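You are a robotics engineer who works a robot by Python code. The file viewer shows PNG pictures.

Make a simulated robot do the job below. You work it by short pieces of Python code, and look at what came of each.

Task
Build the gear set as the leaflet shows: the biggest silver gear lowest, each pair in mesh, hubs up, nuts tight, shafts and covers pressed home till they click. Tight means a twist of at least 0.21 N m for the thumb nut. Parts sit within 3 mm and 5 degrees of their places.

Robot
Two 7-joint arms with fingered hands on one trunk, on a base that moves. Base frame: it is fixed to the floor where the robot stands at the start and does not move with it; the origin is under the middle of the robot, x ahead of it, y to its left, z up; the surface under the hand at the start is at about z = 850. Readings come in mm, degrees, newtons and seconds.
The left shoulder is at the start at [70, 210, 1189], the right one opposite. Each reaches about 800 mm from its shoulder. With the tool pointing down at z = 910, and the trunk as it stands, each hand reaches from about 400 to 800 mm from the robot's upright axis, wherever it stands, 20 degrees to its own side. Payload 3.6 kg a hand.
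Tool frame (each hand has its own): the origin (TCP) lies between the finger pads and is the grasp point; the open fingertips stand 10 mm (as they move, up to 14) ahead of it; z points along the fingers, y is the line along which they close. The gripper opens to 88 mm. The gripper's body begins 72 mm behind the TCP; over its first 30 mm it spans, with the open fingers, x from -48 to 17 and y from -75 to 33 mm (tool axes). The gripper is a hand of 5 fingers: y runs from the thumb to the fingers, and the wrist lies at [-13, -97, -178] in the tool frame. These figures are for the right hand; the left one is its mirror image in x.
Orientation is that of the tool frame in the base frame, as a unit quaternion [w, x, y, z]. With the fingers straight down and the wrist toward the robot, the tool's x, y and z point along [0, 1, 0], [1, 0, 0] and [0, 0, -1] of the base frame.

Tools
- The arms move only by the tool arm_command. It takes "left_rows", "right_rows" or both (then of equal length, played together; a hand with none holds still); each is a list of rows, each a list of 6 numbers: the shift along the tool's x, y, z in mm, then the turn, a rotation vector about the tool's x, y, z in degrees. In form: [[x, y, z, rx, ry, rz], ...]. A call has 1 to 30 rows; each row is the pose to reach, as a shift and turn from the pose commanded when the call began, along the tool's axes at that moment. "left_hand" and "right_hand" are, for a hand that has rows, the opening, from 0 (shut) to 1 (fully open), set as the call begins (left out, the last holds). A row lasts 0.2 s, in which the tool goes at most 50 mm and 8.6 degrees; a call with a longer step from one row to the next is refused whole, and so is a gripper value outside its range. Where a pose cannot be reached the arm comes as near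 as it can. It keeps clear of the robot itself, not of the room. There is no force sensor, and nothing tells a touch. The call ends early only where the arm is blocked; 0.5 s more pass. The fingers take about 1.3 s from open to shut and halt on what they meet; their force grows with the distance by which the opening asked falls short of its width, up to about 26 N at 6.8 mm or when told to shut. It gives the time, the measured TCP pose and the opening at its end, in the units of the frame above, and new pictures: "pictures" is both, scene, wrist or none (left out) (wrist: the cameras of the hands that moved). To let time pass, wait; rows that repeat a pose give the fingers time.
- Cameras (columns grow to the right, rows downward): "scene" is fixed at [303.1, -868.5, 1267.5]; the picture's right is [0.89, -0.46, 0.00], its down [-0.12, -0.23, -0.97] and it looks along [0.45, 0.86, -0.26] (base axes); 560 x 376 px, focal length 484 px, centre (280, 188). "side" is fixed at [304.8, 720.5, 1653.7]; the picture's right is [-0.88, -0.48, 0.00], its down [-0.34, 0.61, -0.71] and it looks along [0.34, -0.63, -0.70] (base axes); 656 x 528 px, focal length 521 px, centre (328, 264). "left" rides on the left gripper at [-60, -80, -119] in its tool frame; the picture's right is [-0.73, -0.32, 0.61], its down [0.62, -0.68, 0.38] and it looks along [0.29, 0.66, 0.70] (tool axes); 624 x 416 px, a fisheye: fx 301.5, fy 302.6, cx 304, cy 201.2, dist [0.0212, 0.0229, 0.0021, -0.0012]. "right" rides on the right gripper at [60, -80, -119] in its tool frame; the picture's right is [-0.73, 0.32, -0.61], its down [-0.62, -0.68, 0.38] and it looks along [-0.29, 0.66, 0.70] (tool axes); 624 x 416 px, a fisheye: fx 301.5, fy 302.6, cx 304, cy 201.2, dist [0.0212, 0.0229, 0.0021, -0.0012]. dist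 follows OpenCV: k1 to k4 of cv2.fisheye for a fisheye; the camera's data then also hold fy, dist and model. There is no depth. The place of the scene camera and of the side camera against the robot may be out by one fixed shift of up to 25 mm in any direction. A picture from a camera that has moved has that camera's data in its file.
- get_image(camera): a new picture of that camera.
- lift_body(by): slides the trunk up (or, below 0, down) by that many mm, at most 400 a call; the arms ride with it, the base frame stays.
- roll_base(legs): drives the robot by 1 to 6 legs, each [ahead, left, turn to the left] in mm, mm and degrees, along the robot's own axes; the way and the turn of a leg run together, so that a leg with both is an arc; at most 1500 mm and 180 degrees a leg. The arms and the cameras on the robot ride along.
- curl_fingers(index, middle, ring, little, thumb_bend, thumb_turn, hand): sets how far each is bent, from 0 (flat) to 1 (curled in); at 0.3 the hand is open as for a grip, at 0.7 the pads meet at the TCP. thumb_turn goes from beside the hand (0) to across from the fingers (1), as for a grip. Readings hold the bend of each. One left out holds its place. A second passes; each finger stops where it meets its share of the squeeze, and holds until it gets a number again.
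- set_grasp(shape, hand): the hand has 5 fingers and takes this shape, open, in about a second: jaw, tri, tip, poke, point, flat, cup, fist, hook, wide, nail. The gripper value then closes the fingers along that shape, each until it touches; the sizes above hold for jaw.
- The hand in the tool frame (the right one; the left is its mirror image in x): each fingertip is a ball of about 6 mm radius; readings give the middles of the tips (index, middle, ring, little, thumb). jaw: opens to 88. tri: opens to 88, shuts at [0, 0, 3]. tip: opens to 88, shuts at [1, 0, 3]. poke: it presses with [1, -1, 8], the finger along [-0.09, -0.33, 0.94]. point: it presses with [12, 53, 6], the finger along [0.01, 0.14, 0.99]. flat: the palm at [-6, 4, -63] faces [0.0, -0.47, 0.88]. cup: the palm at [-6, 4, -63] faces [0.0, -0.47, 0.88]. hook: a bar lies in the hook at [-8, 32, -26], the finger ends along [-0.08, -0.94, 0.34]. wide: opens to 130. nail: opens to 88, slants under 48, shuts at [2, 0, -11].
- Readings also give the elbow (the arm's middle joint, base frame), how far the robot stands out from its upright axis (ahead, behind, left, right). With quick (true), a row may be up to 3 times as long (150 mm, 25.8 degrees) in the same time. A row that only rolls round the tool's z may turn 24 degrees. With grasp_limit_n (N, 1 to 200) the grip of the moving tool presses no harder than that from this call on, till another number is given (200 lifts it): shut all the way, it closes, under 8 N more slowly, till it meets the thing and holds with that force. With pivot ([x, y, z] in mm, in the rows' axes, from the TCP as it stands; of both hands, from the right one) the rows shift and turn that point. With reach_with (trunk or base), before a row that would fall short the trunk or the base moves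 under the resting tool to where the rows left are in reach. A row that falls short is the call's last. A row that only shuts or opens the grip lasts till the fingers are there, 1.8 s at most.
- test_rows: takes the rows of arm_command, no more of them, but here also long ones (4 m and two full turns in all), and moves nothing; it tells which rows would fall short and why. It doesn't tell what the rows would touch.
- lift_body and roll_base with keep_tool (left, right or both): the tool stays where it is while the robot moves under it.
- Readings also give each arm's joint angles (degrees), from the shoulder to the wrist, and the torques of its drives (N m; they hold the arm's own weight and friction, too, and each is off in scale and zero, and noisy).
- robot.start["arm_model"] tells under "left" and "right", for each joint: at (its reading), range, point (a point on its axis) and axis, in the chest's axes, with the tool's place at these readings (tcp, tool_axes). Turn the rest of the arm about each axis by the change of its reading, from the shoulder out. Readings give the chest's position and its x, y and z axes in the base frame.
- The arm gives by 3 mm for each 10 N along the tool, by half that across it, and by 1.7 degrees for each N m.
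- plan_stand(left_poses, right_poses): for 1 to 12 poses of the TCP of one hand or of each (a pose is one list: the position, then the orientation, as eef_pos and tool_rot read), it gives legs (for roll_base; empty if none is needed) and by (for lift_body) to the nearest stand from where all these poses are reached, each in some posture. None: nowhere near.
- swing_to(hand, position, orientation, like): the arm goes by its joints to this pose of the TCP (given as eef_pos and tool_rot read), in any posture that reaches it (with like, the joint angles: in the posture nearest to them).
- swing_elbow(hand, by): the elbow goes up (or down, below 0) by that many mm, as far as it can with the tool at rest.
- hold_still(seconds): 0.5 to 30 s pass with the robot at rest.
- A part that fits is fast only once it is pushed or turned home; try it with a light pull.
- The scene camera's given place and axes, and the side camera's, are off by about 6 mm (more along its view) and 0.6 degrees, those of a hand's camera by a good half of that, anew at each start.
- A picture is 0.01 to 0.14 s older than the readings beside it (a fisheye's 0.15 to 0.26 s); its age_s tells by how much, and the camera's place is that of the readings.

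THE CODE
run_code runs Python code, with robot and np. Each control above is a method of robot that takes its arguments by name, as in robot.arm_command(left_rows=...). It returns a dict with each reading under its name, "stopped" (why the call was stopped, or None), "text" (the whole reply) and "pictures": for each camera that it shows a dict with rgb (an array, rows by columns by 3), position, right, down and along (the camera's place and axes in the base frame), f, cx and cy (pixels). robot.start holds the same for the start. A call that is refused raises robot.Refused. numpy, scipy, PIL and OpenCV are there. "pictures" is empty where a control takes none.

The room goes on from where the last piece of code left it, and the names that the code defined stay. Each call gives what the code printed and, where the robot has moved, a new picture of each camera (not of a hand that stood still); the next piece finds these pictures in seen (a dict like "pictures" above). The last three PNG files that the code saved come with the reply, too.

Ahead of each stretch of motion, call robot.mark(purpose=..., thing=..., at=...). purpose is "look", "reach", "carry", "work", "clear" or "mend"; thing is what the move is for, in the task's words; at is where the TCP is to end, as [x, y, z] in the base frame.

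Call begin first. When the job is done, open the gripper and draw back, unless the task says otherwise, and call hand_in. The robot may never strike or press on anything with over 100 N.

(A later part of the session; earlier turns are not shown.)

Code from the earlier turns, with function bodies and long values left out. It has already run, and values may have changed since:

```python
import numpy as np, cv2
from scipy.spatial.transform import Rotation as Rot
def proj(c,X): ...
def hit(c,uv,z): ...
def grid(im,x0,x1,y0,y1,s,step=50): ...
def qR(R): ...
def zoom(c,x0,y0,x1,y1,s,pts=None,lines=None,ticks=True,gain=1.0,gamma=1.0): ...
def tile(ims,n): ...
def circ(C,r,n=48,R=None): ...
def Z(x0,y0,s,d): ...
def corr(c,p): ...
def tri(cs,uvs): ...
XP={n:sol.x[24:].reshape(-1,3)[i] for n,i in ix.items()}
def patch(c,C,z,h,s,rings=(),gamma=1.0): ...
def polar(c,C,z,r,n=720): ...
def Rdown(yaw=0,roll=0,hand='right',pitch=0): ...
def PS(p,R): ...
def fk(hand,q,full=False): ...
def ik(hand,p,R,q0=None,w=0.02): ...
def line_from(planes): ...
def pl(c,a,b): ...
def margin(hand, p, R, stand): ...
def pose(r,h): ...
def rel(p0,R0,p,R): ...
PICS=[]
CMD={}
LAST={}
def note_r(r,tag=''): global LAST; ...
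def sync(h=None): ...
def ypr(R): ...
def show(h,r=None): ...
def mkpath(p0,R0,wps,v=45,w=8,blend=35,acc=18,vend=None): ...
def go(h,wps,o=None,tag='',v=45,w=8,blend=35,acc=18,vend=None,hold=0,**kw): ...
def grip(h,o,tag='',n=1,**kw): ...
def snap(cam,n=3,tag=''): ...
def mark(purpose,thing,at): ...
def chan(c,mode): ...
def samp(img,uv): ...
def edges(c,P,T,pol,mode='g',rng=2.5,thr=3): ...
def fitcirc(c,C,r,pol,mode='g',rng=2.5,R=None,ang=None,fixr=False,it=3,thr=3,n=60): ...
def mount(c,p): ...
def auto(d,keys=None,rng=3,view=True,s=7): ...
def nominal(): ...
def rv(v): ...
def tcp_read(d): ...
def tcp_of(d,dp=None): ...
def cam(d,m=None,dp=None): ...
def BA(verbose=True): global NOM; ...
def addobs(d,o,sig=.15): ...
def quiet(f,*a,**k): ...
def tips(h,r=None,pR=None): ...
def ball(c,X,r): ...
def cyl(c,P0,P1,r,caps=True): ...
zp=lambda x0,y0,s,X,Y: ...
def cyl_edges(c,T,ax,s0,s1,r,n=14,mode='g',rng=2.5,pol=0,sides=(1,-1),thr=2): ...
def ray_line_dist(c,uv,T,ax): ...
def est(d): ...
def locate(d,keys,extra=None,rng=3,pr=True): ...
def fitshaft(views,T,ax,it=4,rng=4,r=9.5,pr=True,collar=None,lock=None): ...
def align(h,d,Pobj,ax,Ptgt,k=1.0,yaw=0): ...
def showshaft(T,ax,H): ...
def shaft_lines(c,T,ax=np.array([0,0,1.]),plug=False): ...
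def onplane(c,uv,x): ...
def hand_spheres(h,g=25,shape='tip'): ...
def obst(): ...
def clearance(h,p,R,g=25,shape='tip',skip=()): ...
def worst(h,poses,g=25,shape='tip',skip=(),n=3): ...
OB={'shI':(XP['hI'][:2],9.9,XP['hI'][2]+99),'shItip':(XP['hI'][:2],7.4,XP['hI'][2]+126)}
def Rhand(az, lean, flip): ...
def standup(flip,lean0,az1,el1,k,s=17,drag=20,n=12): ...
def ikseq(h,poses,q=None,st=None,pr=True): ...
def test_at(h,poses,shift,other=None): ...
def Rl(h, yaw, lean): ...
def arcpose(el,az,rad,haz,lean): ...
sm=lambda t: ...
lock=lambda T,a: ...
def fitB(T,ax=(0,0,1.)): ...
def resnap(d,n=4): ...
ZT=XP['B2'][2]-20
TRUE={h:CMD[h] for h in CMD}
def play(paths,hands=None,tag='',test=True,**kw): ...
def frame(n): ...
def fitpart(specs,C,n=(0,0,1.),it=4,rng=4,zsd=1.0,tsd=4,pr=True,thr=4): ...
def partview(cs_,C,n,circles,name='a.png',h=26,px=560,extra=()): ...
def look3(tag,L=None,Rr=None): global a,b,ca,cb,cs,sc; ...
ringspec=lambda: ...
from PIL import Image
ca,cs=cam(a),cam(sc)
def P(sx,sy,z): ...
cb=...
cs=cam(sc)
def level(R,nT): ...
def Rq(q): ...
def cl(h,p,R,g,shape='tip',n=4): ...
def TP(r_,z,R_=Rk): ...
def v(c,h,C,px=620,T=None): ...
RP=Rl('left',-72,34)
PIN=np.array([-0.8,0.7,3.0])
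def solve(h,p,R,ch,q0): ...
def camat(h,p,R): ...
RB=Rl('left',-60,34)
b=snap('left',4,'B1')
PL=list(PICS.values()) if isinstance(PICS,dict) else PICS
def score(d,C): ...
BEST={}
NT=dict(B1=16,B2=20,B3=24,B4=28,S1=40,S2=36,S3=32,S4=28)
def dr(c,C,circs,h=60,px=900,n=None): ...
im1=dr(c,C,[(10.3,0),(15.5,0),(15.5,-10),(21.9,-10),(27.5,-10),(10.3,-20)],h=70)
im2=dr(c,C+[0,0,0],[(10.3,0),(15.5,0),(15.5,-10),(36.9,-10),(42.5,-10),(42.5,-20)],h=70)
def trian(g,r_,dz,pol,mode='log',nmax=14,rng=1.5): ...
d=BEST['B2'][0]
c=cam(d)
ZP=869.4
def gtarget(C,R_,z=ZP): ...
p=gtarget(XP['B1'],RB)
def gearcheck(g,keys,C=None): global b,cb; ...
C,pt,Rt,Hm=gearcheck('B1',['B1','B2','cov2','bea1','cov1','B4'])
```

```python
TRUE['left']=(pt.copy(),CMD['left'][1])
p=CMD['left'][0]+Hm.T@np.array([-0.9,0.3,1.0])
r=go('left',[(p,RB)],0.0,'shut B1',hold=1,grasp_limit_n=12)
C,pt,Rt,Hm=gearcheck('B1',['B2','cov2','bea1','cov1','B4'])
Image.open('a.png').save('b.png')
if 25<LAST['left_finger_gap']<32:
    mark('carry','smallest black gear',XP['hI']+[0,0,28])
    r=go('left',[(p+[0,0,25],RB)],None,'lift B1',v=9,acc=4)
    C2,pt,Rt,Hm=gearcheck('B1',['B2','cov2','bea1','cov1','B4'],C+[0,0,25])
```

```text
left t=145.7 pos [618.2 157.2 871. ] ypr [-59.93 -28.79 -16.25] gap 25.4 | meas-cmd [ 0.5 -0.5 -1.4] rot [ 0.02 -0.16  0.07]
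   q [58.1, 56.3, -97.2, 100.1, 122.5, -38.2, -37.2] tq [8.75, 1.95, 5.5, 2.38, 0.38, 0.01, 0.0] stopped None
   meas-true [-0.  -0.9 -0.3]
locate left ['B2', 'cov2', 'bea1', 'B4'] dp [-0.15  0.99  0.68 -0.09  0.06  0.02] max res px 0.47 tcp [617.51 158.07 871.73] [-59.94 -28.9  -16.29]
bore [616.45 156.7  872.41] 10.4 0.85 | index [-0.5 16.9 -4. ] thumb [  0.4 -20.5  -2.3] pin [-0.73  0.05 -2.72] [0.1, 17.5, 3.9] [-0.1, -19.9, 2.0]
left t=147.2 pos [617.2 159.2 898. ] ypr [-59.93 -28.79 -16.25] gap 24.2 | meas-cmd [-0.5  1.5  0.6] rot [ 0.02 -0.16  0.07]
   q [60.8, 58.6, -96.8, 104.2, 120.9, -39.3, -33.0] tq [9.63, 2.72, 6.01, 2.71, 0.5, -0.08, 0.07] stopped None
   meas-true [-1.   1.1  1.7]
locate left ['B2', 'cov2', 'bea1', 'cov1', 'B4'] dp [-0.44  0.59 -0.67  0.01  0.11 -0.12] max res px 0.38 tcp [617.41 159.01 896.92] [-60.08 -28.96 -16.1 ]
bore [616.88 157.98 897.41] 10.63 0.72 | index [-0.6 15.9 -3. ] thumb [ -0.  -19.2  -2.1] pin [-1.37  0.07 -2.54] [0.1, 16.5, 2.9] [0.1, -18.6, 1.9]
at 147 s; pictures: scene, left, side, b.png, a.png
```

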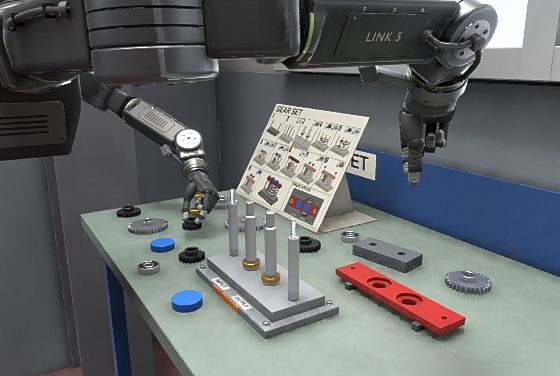

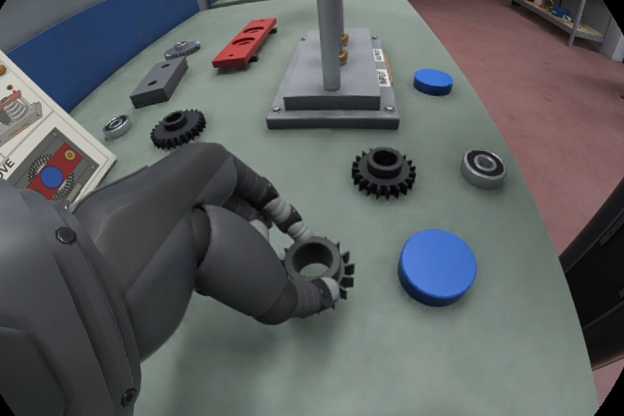

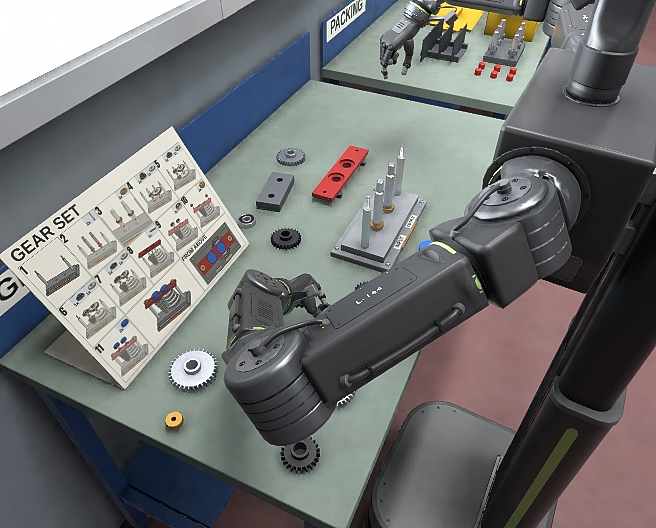

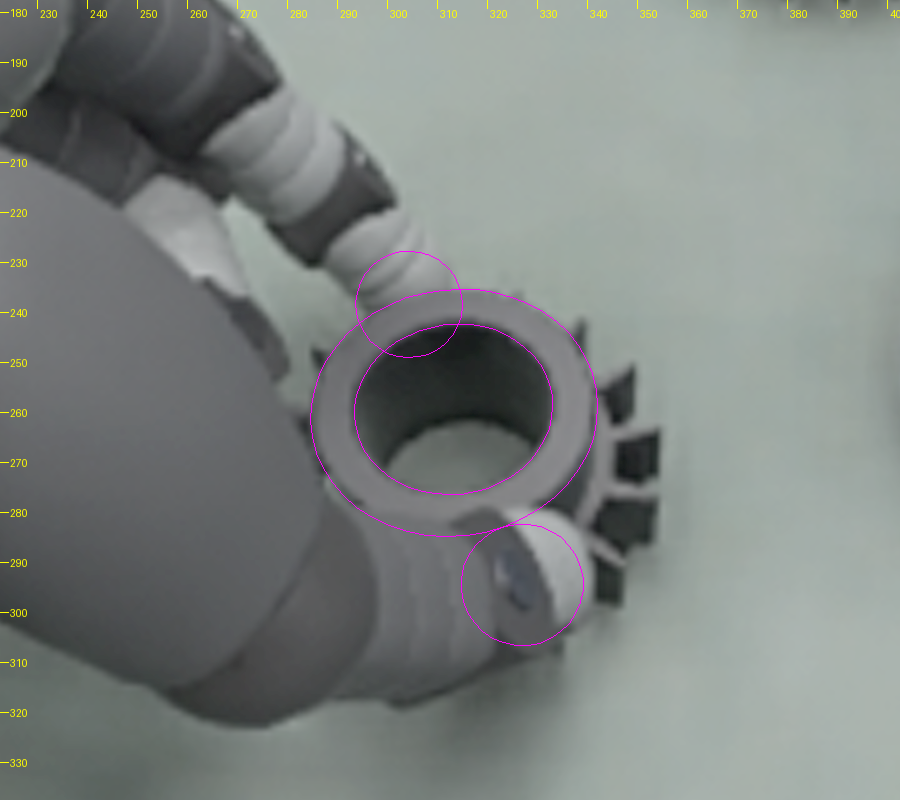

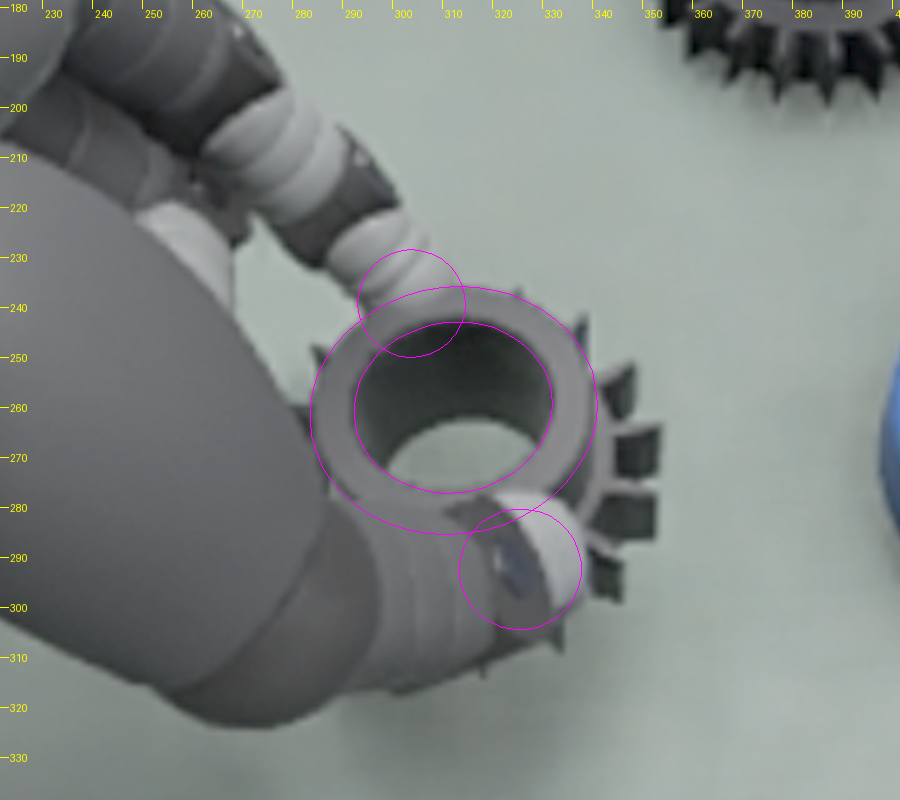

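```python
XP['B1_0']=XP.pop('B1')
NT.update(B4=26,S4=30)
def gspec(g,cams):
    s=[]; rr=NT[g]*1.25-3.125
    for c in cams:
        if c is cb: s+=[(c,10.35,0,1,'log',0),(c,14.6,0,-1,'log',0),(c,10.35,-20,-1,'log',-1)]
        if rr>18: s+=[(c,rr,-10,-1,'log',0)]
    return s
res=fitpart(gspec('B1',[cb]),C2,rng=2,zsd=0.5); GT=Rt.T@(res[0]-pt); GN=Rt.T@res[1]; print(GT,GN,Rt.T@[0,0,1.])
def carry(g,shaft,R_,via,dz=28,v=34):
    tgt=XP['t'+shaft]+[0,0,dz]-R_@GT
    p0,R0=CMD['left']
    wps=via+[(tgt+[0,12,10],R_),(tgt,R_)]
    return go('left',wps,None,'carry '+g,v=v,acc=8,blend=45,hold=1)
est(b); CMD['left']=(CMD['left'][0]+[0,0,.7],CMD['left'][1])
r=carry('B1','I',RP,[(np.array([620,110,985.]),Rl('left',-63,34)),(np.array([628,10,1052.]),Rl('left',-68,34))])
print(LAST['left_fingertips'],LAST['left_finger_gap'])
LM_R=['brL','brR','boL','boR','rkA','rkB','S4','B4','cov1','bea2','bea1']
LM_L=['pRs','cov1','brL','brR','boL','boR','rkA','rkB','tO','bea1','B2','B4','S4']
look3('B1'); pt,Rt=tcp_of(b)
res=fitpart(gspec('B1',[cb]),pt+Rt@GT,Rt@GN,rng=2,zsd=0.5); print(res[0]-XP['tI'],res[1],Rt.T@(res[0]-pt))
partview([cb,ca,cs],res[0],res[1],[(10.35,0),(15,0),(22.5,-10),(22.5,-20),(10.35,-20)],'a.png',h=45,px=620)
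```

```text
part [617.01 157.69 897.29] tilt [ 0.72 -1.41] inliers [50, 20, 27] bias [ 0.41 -0.2  -0.01]
[-1.03677324  0.93857875  0.25496465] [-0.5589454   0.02616819 -0.82879145] [-0.55795435 -0.00141551 -0.82987043]
left t=151.0 pos [ 637.8 -124.3 1037.4] ypr [-71.93 -32.21  -9.71] gap 24.2 | meas-cmd [-1.  -2.4 -1.8] rot [0.34 0.1  0.07]
   q [82.2, 13.5, -96.4, 91.3, 115.4, -42.6, 1.7] tq [13.54, -0.83, 7.1, 1.66, 0.27, 0.42, 0.05] stopped None
   meas-true [-1.8 -1.5 -0.5]
[[0.1, 16.5, 2.9], [7.9, -2.3, -48.8], [21.0, -5.4, -54.1], [31.0, -5.8, -58.5], [0.1, -18.6, 1.9]] 24.2
locate right ['brL', 'brR', 'boL', 'boR', 'rkA', 'rkB', 'S4', 'B4', 'cov1', 'bea2', 'bea1'] dp [ 0.21 -0.36  0.46 -0.02  0.09  0.02] max res px 0.38 tcp [ 738.   -408.29 1110.43] [54.99 -0.09  0.13]
locate left ['pRs', 'cov1', 'tO'] dp [-0.02 -0.23  0.6  -0.01  0.03 -0.02] max res px 0.1 tcp [ 638.17 -124.41 1038.69] [-71.99 -32.22  -9.75]
part [ 637.65 -125.49 1039.05] tilt [ 1.2  -1.51] inliers [50, 25, 28] bias [ 0.2  -0.21  0.1 ]
[-0.5122817  -2.37974761 27.48737303] [ 0.0210242  -0.02630993  0.99943272] [-0.88981427  0.86828566  0.15439524]
at 151 s; pictures: scene, left, side, a.png
```

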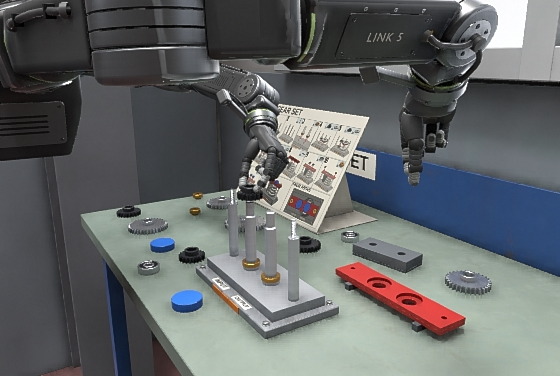

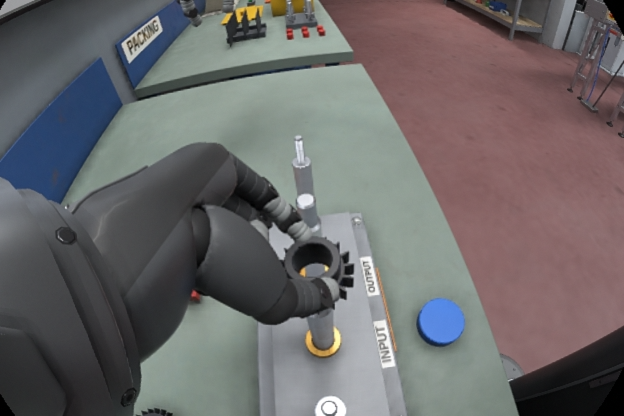

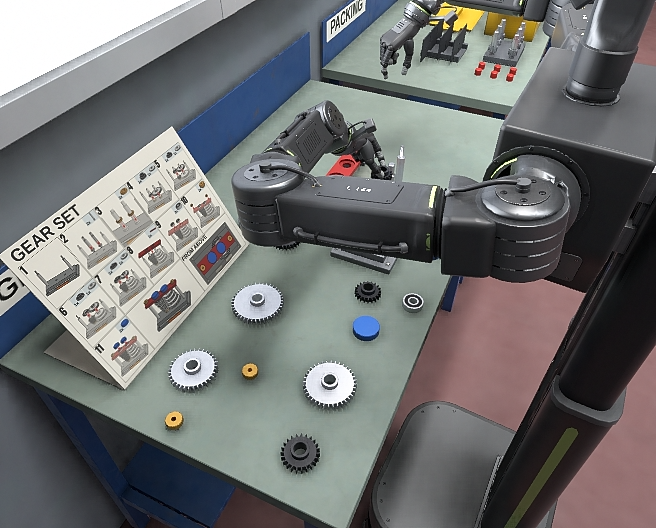

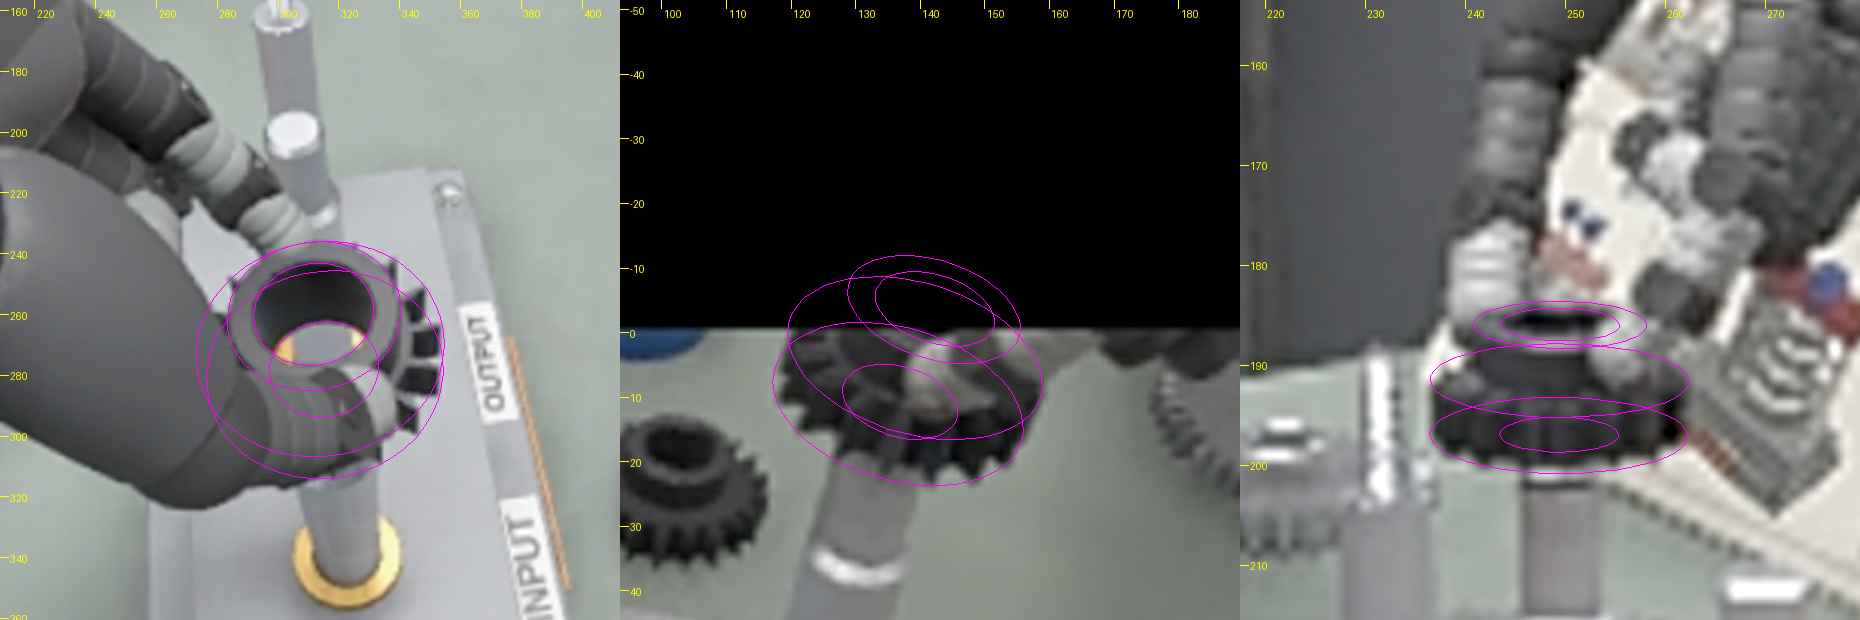

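```python
def bottom(res): return res[0]-19.5*res[1]
d=-(bottom(res)*0.6+res[0]*0.4-XP['tI'])*[1,1,0]
p0=CMD['left'][0].copy(); 
pe=p0+d+[0,0,-30]
r=go('left',[(p0+d+[0,0,-4],RP),(pe,RP)],None,'B1 to step',v=12,acc=5,blend=3,hold=1)
print(LAST['left_fingertips'],LAST['left_finger_gap'])
look3('B1'); pt,Rt=tcp_of(b); GT=np.array([-.95,.9,.2])
res=fitpart(gspec('B1',[cb])[:2],pt+Rt@GT,Rt@GN,rng=2,zsd=0.5,tsd=1); print(res[0]-XP['tI'],res[1],Rt.T@(res[0]-pt))
partview([cb,ca,cs],res[0],res[1],[(10.35,0),(15,0),(22.5,-10),(22.5,-20)],'a.png',h=45,px=620)
```

```text
left t=152.5 pos [ 639.7 -120.2 1009.4] ypr [-71.9  -32.29  -9.83] gap 24.2 | meas-cmd [ 0.1 -0.4  0.2] rot [0.21 0.19 0.1 ]
   q [78.5, 13.5, -97.1, 89.4, 113.9, -41.8, -1.1] tq [12.88, -1.93, 6.81, 1.44, 0.27, 0.42, 0.02] stopped None
   meas-true [-0.7  0.5  1.5]
[[0.1, 16.5, 2.9], [7.9, -2.3, -48.8], [21.0, -5.4, -54.1], [31.0, -5.8, -58.5], [0.1, -18.6, 1.9]] 24.2
locate right ['brL', 'brR', 'boL', 'boR', 'rkA', 'rkB', 'S4', 'B4', 'cov1', 'bea2', 'bea1'] dp [ 0.2  -0.39  0.48 -0.02  0.09  0.02] max res px 0.39 tcp [ 737.99 -408.27 1110.45] [54.99 -0.08  0.13]
locate left ['pRs', 'cov1', 'tO'] dp [-0.21 -0.1   1.31 -0.01  0.04 -0.08] max res px 0.22 tcp [ 639.45 -120.57 1010.44] [-72.04 -32.31  -9.77]
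part [ 638.97 -121.81 1010.76] tilt [ 1.31 -1.59] inliers [70, 28] bias [ 0.14 -0.12]
[ 0.80928351  1.30149057 -0.80819408] [ 0.02289458 -0.02781398  0.9993509 ] [-0.87345867  1.03793297  0.20220494]
at 152 s; pictures: scene, left, side, a.png
```

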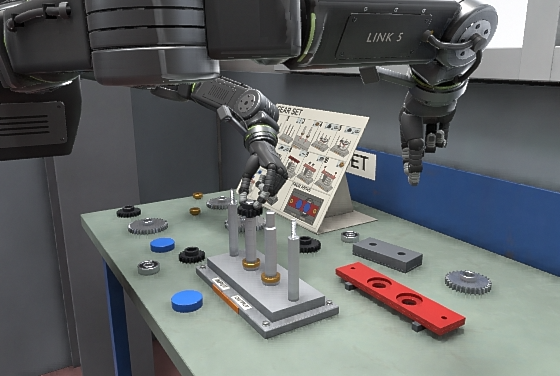

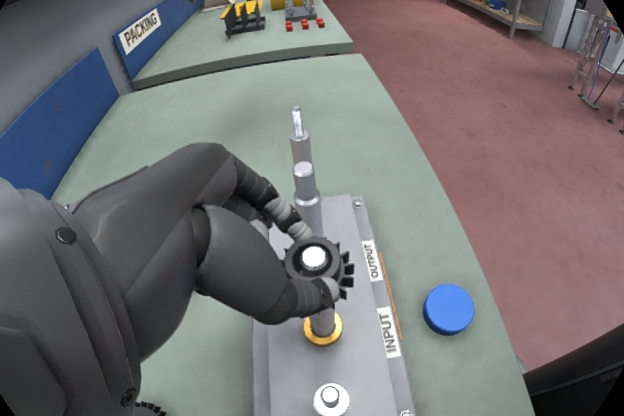

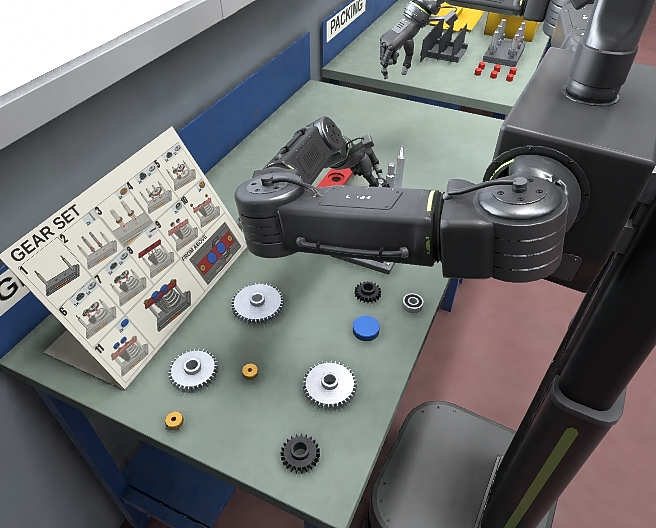

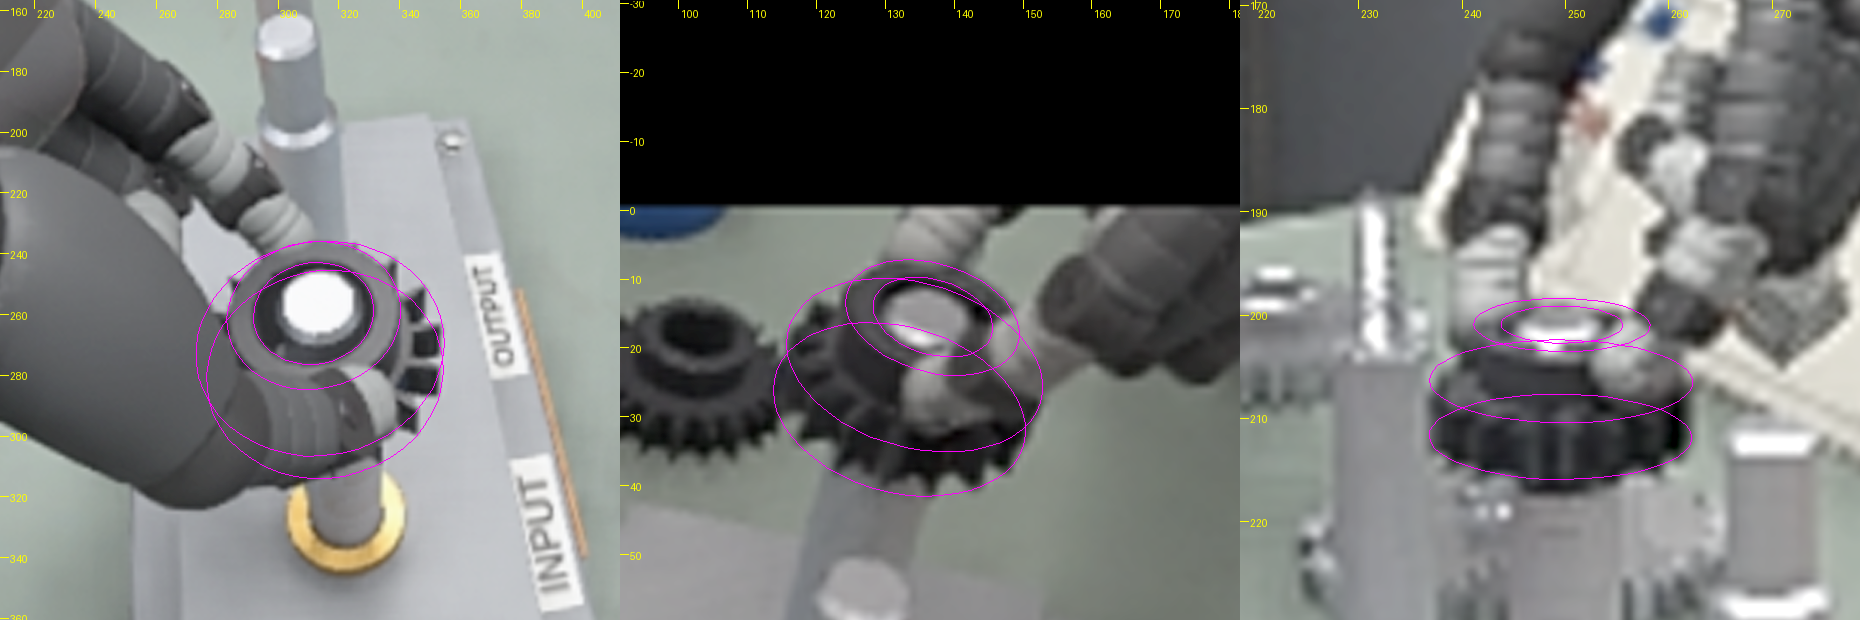

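```python
def resid(h='left'): return np.array(LAST[h+'_eef_pos'])-CMD[h][0]
e0=resid()
p0=CMD['left'][0].copy(); d=np.array([-0.5,-1.3,0])
r=go('left',[(p0+d+[0,0,-3],RP),(p0+d+[0,0,-19],RP)],None,'B1 past step',v=7,acc=4,blend=2)
print(LAST['left_fingertips'][0],LAST['left_fingertips'][4],LAST['left_finger_gap'],resid()-e0)
ZS=XP['hI'][2]+11   # spacer top
if resid()[2]-e0[2]<2.0 and abs(LAST['left_finger_gap']-24.2)<2:
    zc=CMD['left'][0][2]; ztop=1010.3-19   # hub top now
    pe=CMD['left'][0]+[0,0,-(ztop-(ZS+20))-0.3]
    r=go('left',[(pe+[0,0,9],RP),(pe,RP)],None,'B1 seat',v=18,acc=5,blend=2)
    print(LAST['left_fingertips'][0],LAST['left_fingertips'][4],LAST['left_finger_gap'],resid()-e0)
look3('B1'); pt,Rt=tcp_of(b)
res=fitpart(gspec('B1',[cb])[:2],pt+Rt@GT,Rt@GN,rng=2,zsd=0.5,tsd=1); print(res[0]-XP['hI'],res[1],Rt.T@(res[0]-pt))
partview([cb,ca,cs],res[0],res[1],[(15,0),(22.5,-20)],'a.png',h=45,px=620)
```

```text
left t=153.7 pos [ 639.2 -122.1  989.3] ypr [-71.98 -32.29  -9.9 ] gap 23.8 | meas-cmd [ 0.1 -1.  -0.9] rot [0.07 0.17 0.02]
   q [76.7, 12.7, -98.4, 87.5, 114.2, -40.6, -3.5] tq [12.96, -1.39, 6.39, 1.13, 0.04, 0.31, -0.02] stopped None
   meas-true [-0.7 -0.1  0.4]
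[0.1, 16.5, 2.9] [0.1, -18.6, 1.9] 23.8 [ 0.  -0.6 -1.1]
left t=155.5 pos [ 640.4 -121.9  918.6] ypr [-72.12 -32.33  -9.76] gap 23.8 | meas-cmd [ 1.3 -0.8  4.6] rot [ 0.14  0.18 -0.12]
   q [68.1, 10.0, -99.5, 78.6, 114.0, -39.2, -13.1] tq [8.87, -1.32, 2.64, 0.73, -0.72, -0.15, -0.25] stopped None
   meas-true [0.5 0.1 5.9]
[0.1, 16.5, 2.9] [0.1, -18.6, 1.9] 23.8 [ 1.2        -0.4         4.44342317]
locate right ['brL', 'brR', 'boL', 'boR', 'rkA', 'rkB', 'S4', 'B4', 'cov1', 'bea2', 'bea1'] dp [-0.02  0.45  0.08  0.04  0.11  0.08] max res px 0.63 tcp [ 737.77 -408.28 1111.12] [54.99 -0.07  0.13]
locate left ['pRs', 'cov1', 'brR', 'boR', 'S4'] dp [-1.    0.23  0.59 -0.01 -0.13  0.08] max res px 0.84 tcp [ 638.88 -121.77  919.16] [-72.   -32.14  -9.9 ]
part [ 637.83 -122.79  919.51] tilt [ 0.9  -1.69] inliers [17, 21] bias [ 0.62 -0.77]
[-0.27424299  0.3321043  35.15549577] [ 0.01562294 -0.02957633  0.99944043] [-1.2876847   0.63867614  0.43966083]
at 156 s; pictures: scene, left, side, a.png
```

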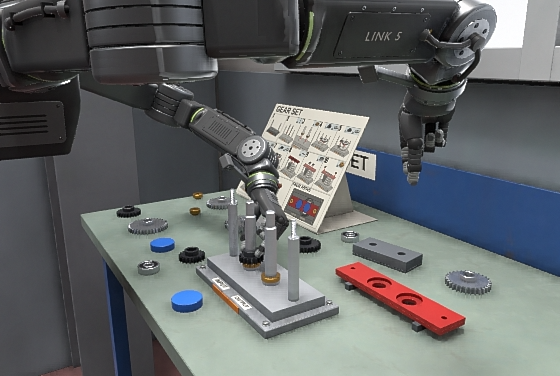

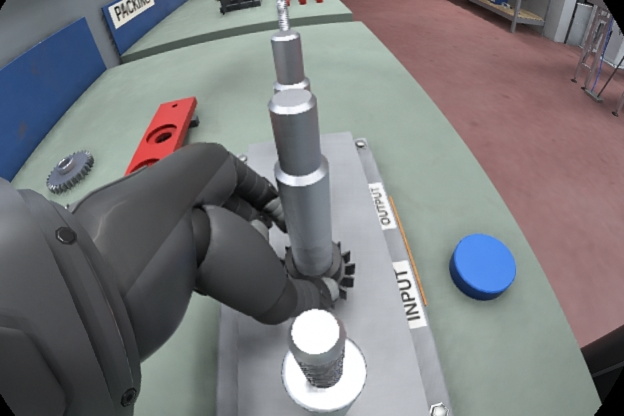

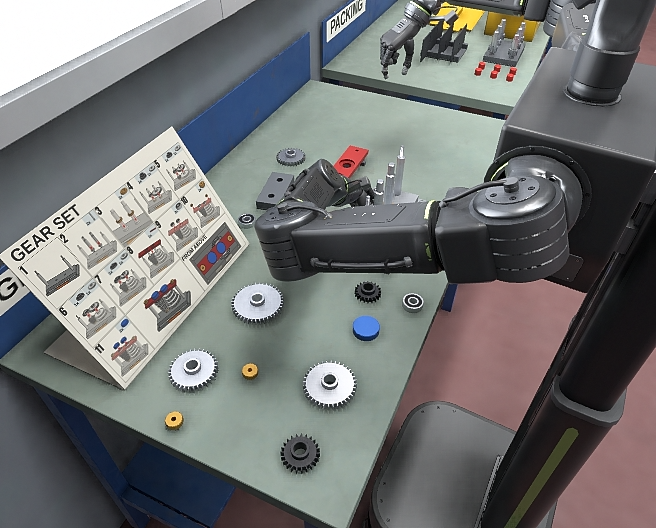

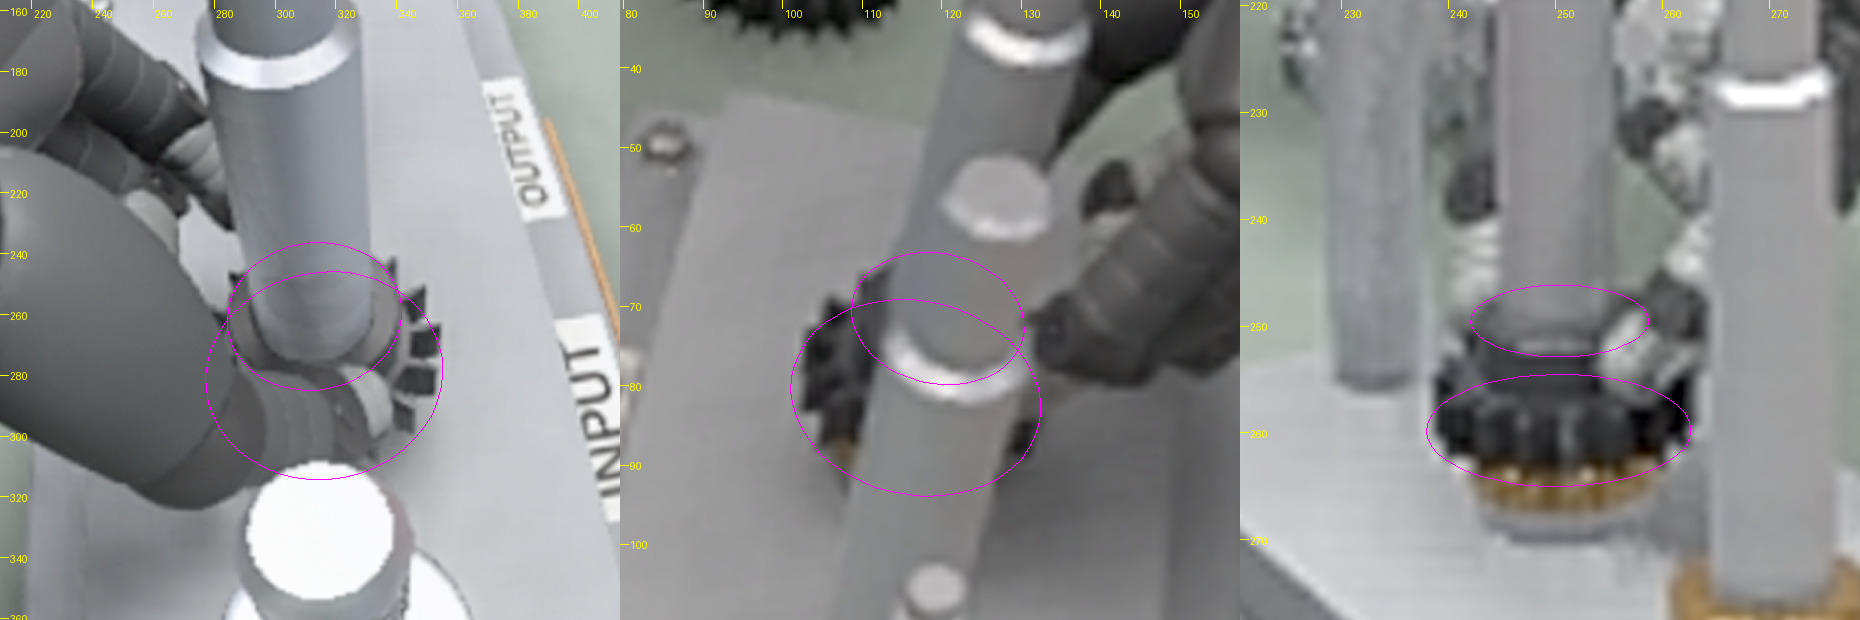

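```python
q=np.array(LAST['left_joint angles']); full=fk('left',q,True); print([type(x) for x in full],[np.shape(x) for x in full])
AMl=robot.start['arm_model']['left']
def jointaxes(h,q):
    A=robot.start['arm_model'][h]; pts=np.array(A['point'],float); axs=np.array(A['axis'],float); at=np.array(A['at'],float)
    Rm=np.eye(3); t=np.zeros(3); P_=[];A_=[]
    for i in range(7):
        p_=Rm@pts[i]+t; a_=Rm@axs[i]; P_.append(p_);A_.append(a_)
        Ri=Rot.from_rotvec(a_*np.radians(q[i]-at[i])).as_matrix(); Rm=Ri@Rm; t=Ri@(t-p_)+p_
    ch=np.array(LAST['chest position']); Ax=np.array(LAST['chest axes']).T
    return np.array(P_)@Ax.T+ch,np.array(A_)@Ax.T
Pj,Aj=jointaxes('left',q)
dt=np.array(LAST['left_joint torques'])-np.array([12.9,-1.4,6.3,1.2,0.1,0.35,0.0]); print(dt)
for nm,X_ in [('gear',XP['hI']+[0,0,30]),('tI',XP['tI']),('studL',XP['pLt']),('tO',XP['tO'])]:
    J=np.array([-np.cross(Aj[i],X_-Pj[i])/1000 for i in range(7)]); w=np.array([1,1,1,1,5,5,5.])
    F=np.linalg.lstsq(J*w[:,None],dt*w,rcond=None)[0]; print(nm,F.round(1),(J@F-dt).round(2))
    print('   in tool',(Rt.T@(X_-pt)).round(1))
sd=snap('side',3,''); 
tile([zoom(cs,190,130,320,290,6),zoom(ca,60,0,220,160,6)],2).save('a.png')
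```

```text
[<class 'numpy.ndarray'>, <class 'numpy.ndarray'>, <class 'numpy.ndarray'>, <class 'numpy.ndarray'>] [(3,), (3, 3), (7, 3), (7, 3)]
[-4.03  0.08 -3.66 -0.47 -0.82 -0.5  -0.25]
gear [ 1.6  2.  10.5] [ 0.15 -0.07 -0.26 -0.21  0.01  0.    0.08]
   in tool [1.7 1.  4.6]
tI [1.9 2.1 9.4] [ 0.56 -0.28 -0.04 -0.01 -0.06 -0.04  0.03]
   in tool [-52.6   1.  -76. ]
studL [ 4.1 -1.2  9.2] [ 0.12  0.24 -0.04  0.55  0.06  0.11 -0.21]
   in tool [-41.4 -66.8 -90.5]
tO [1.1 3.1 7.9] [ 1.22 -0.51  0.28 -0.13 -0.02 -0.21  0.24]
   in tool [-67.   68.8 -66.4]
at 156 s; pictures: a.png
```

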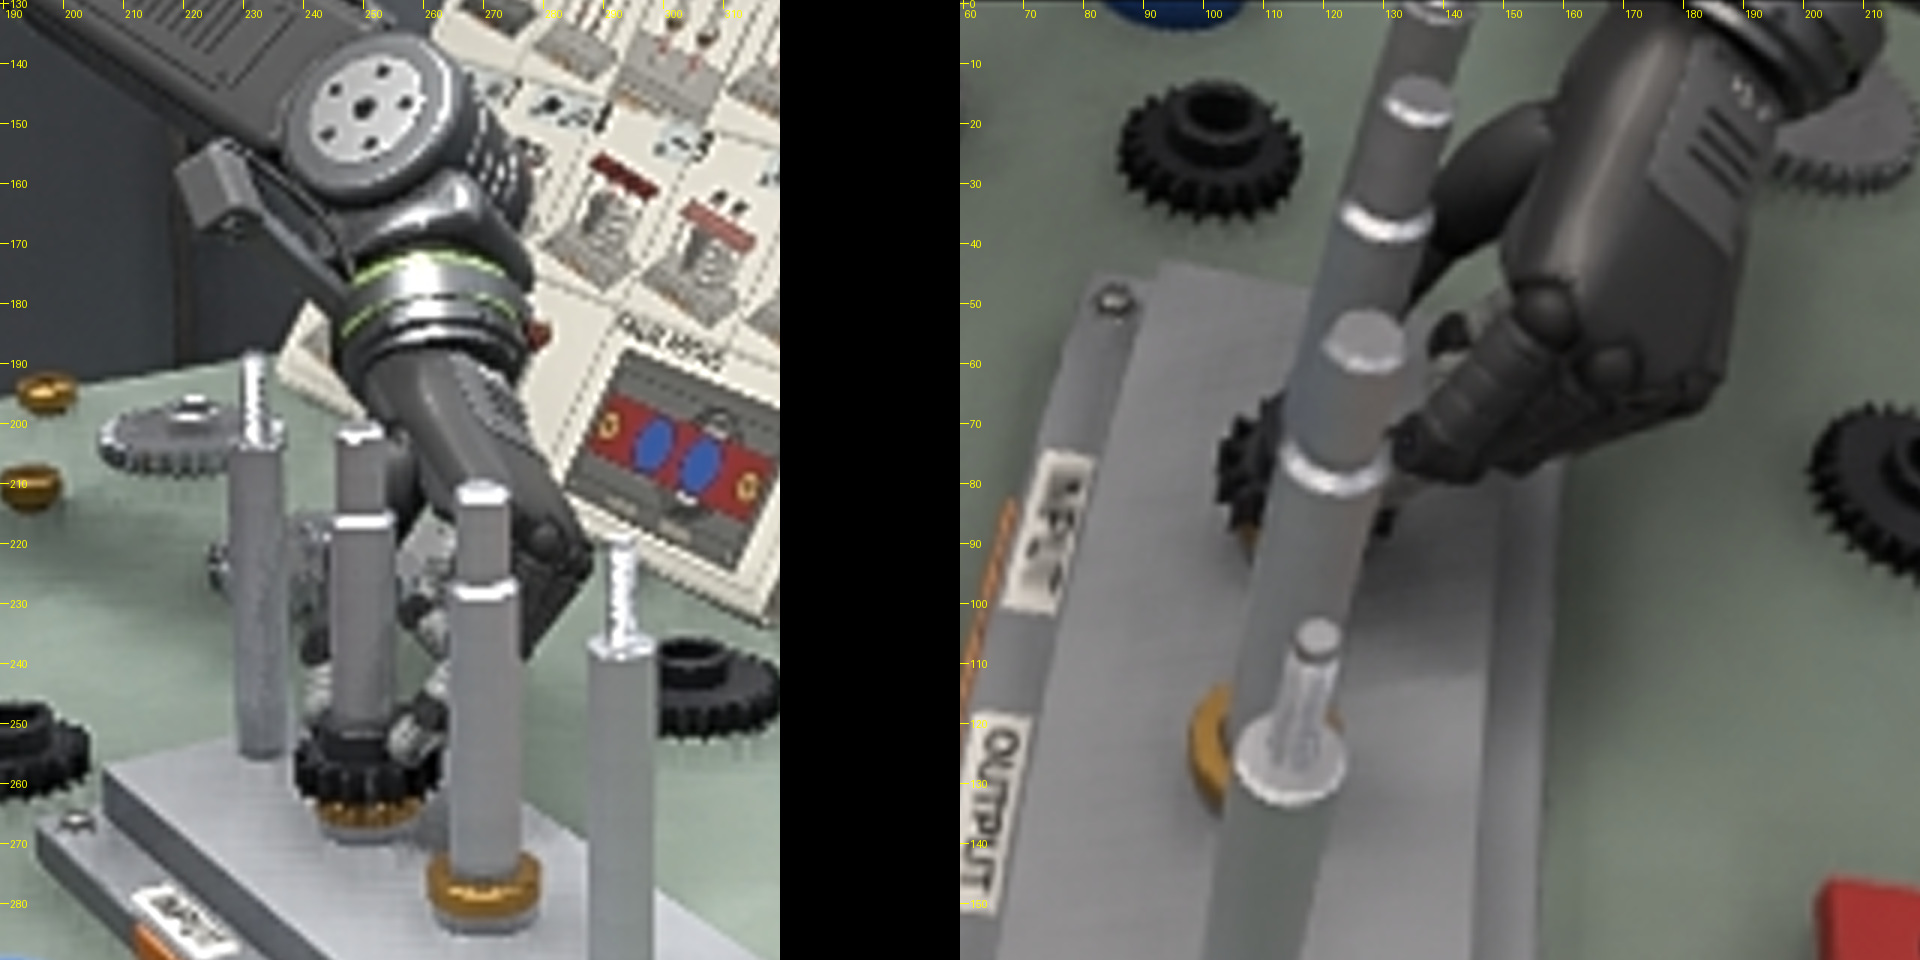

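```python
PL=PICS
def tri_circ(C,r_,pol,mode,ds,rng=3):
    A_=np.zeros((3,3)); B_=np.zeros(3); info=[]
    for d in ds:
        c=cam(d); P_=np.array(c['position']); u=proj(c,C)
        if not(10<u[0]<614 and 10<u[1]<406): continue
        f=fitcirc(c,C,r_,pol,mode,rng)
        if f is None or f['share']<.4: continue
        u=f['C']-P_; w=1/np.linalg.norm(u)**2; u/=np.linalg.norm(u); M=(np.eye(3)-np.outer(u,u))*w; A_+=M; B_+=M@P_; info.append((d['id'],d['tag'],(f['C']-C)[:2].round(1).tolist(),round(f['r'],1),round(f['share'],2)))
    return np.linalg.solve(A_,B_),info
ds=[d for d in PL if 'dp' in d and d['cam']=='left' and d['id']>=123]
X_,info=tri_circ(XP['hI']+[0,0,11],16.4,-1,'brass',ds); print(X_-XP['hI']); [print(i) for i in info]
sc=snap('scene',8,'B1'); cs=cam(sc)
def ov(c,circs,x0,y0,x1,y1,s): return zoom(c,x0,y0,x1,y1,s,lines=[proj(c,circ(XP[k]+[0,0,z],r_)) for k,z,r_ in circs],gamma=.7)
tile([ov(cs,[],230,235,290,290,15),ov(cs,[('hO',0,15),('hO',5,16.4),('hO',11,16.4),('hI',0,15),('hI',11,16.4),('hI',31,15),('hI',21,22.5)],230,235,290,290,15)],2).save('a.png')
```

```text
[ 0.10483885  0.38728261 14.63324156]
(124, 'r1', [1.3, -0.1], np.float64(16.4), np.float64(0.77))
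(132, 'r2', [0.9, 0.9], np.float64(16.5), np.float64(0.67))
(135, 'r2', [0.9, 0.7], np.float64(16.7), np.float64(0.4))
(138, 'r2', [1.6, 0.9], np.float64(16.5), np.float64(0.55))
(141, 'r2', [1.4, 1.1], np.float64(16.6), np.float64(0.47))
(149, 'B1', [-0.1, -0.6], np.float64(16.6), np.float64(0.78))
(152, 'B1', [0.0, -0.8], np.float64(16.6), np.float64(0.77))
at 156 s; pictures: a.png
```

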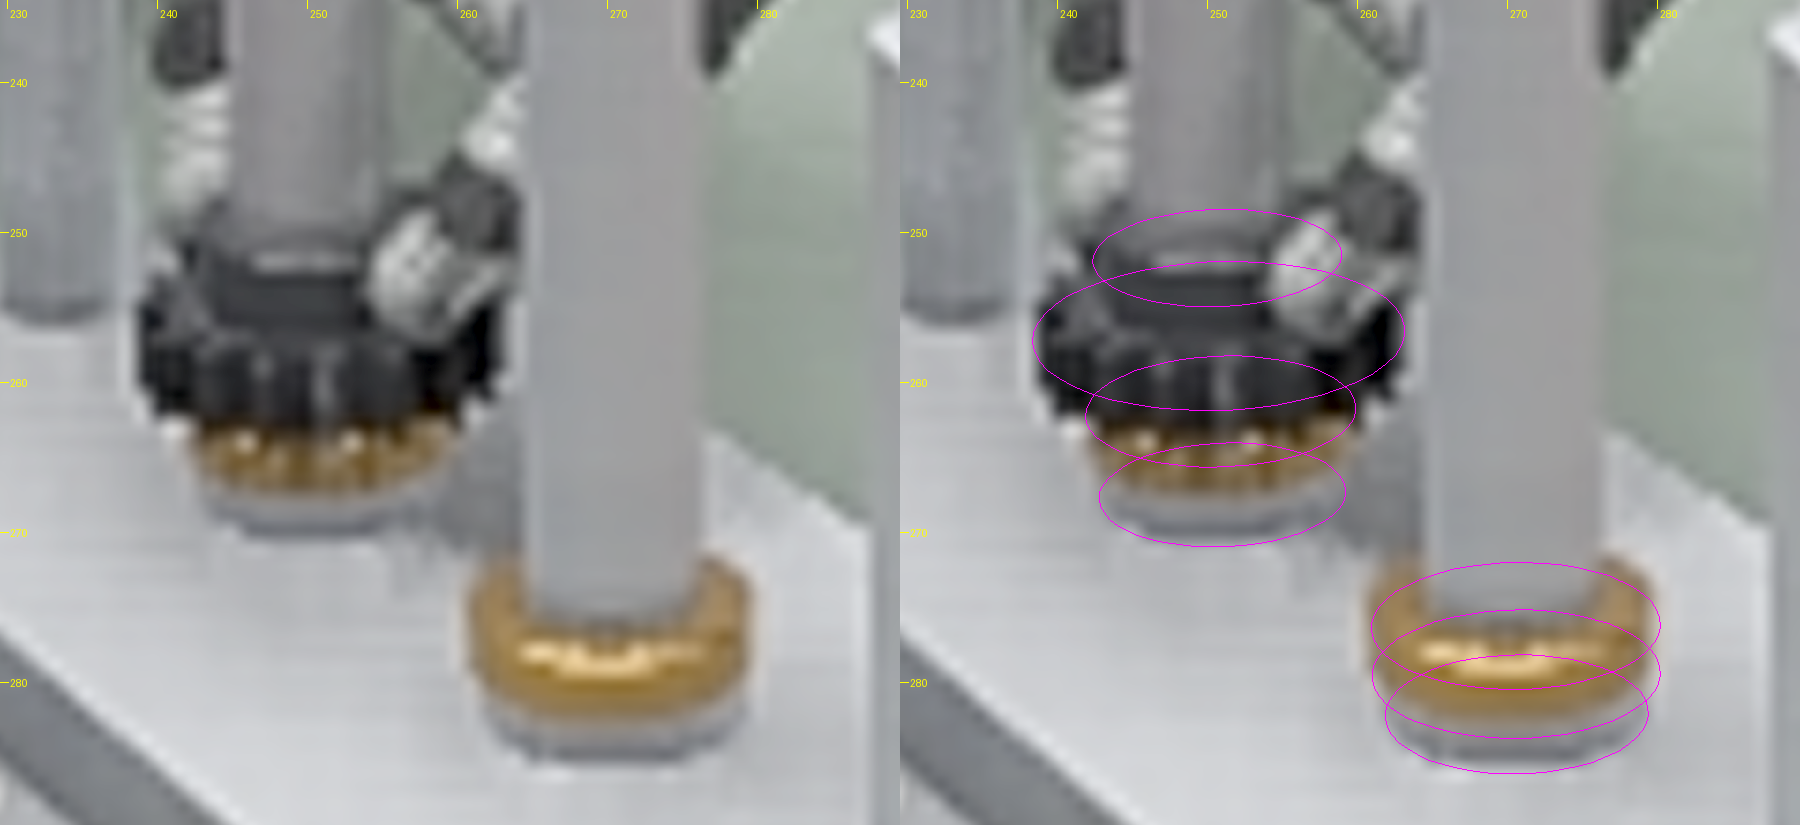

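```python
ZL=[XP['hI'][2]+z for z in (34,54,74,94)]   # hub tops
OB['B1']=(XP['hI'][:2].copy(),22.5,ZL[0]-10)
def leave(name,g,yaw,via,o=0.46,unload=4.0,dz=1.2,v=40,test_only=False):
    p0,R0=CMD['left']; Rg=Rl('left',yaw,34); p=gtarget(XP[g],Rg,ZP+dz)
    p1=p0+[0,0,unload]
    first=[(p1,R0),(p1+[0,0,1.5],R0),(p1+[0.5,0,8],R0)]
    wps=[(p1+[6,1,20],R0),(p1+[58,8,34],R0)]+via+[(p+[0,0,38],Rg),(p,Rg)]
    path=mkpath(first[-1][0],R0,wps,v=v,acc=9,blend=22)
    print(len(path),worst('left',path,26,'tip')[:3])
    if test_only: return path
    mark('clear',name,wps[1][0])
    k=max(i for i,(pp,_) in enumerate(path) if i==0 or (i<8 and pp[0]-p0[0]<50))+1
    mark('reach',GN_[g],p)
    return play({'left':first+path+[path[-1]]},{'left':o},'to '+g),Rg
GN_=dict(B1='smallest black gear',B2='second black gear',B3='third black gear',B4='biggest black gear',S1='biggest silver gear',S2='second silver gear',S3='third silver gear',S4='smallest silver gear')
CMD['left']=(np.array([639.2,-121.8,914.0]),CMD['left'][1])
path=leave('smallest black gear','S1',-40,[(np.array([740,40,945.]),Rl('left',-55,34))],test_only=True)
for p,R in path: print(p.round(),cl('left',p,R,26,n=2))
```

```text
14 [('shI', np.float64(9.7), 0, [7.0, 4.0, -26.0]), ('table', np.float64(11.0), 13, [-0.0, -26.0, 3.0]), ('shItip', np.float64(12.2), 0, [7.0, 4.0, -26.0])]
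[ 643. -121.  934.] [('shI', 9.7, [7.0, 4.0, -26.0]), ('shItip', 12.2, [7.0, 4.0, -26.0])]
[ 658. -119.  941.] [('shI', 13.5, [-0.0, -26.0, 3.0]), ('shItip', 16.0, [-0.0, -26.0, 3.0])]
[ 683. -115.  948.] [('shI', 30.9, [-0.0, -26.0, 3.0]), ('shItip', 33.4, [-0.0, -26.0, 3.0])]
[703. -94. 951.] [('postL', 45.1, [-0.0, -26.0, 3.0]), ('studL', 50.4, [-0.0, -26.0, 3.0])]
[713. -57. 949.] [('postL', 54.3, [-0.0, -26.0, 3.0]), ('plate', 58.7, [-0.0, -26.0, 3.0])]
[724. -19. 948.] [('plate', 69.4, [-0.0, -26.0, 3.0]), ('foot', 75.5, [-0.0, -26.0, 3.0])]
[734.  19. 946.] [('table', 84.3, [-0.0, -26.0, 3.0]), ('foot', 84.6, [-1.0, 26.0, 3.0])]
[743.  56. 941.] [('table', 79.3, [-0.0, -26.0, 3.0]), ('foot', 98.6, [-1.0, 26.0, 3.0])]
[749.  94. 932.] [('table', 70.1, [-0.0, -26.0, 3.0]), ('foot', 120.7, [-1.0, 26.0, 3.0])]
[754. 131. 922.] [('table', 60.8, [-0.0, -26.0, 3.0]), ('foot', 150.2, [-1.0, 26.0, 3.0])]
[760. 165. 914.] [('table', 52.3, [-0.0, -26.0, 3.0]), ('foot', 180.1, [-1.0, 26.0, 3.0])]
[762. 179. 898.] [('table', 36.8, [-0.0, -26.0, 3.0]), ('foot', 190.8, [-1.0, 26.0, 3.0])]
[762. 179. 881.] [('table', 19.8, [-0.0, -26.0, 3.0]), ('foot', 189.6, [-1.0, 26.0, 3.0])]
[762. 179. 873.] [('table', 11.0, [-0.0, -26.0, 3.0]), ('foot', 189.2, [-1.0, 26.0, 3.0])]
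at 156 s; pictures: none, as the robot has not moved
```

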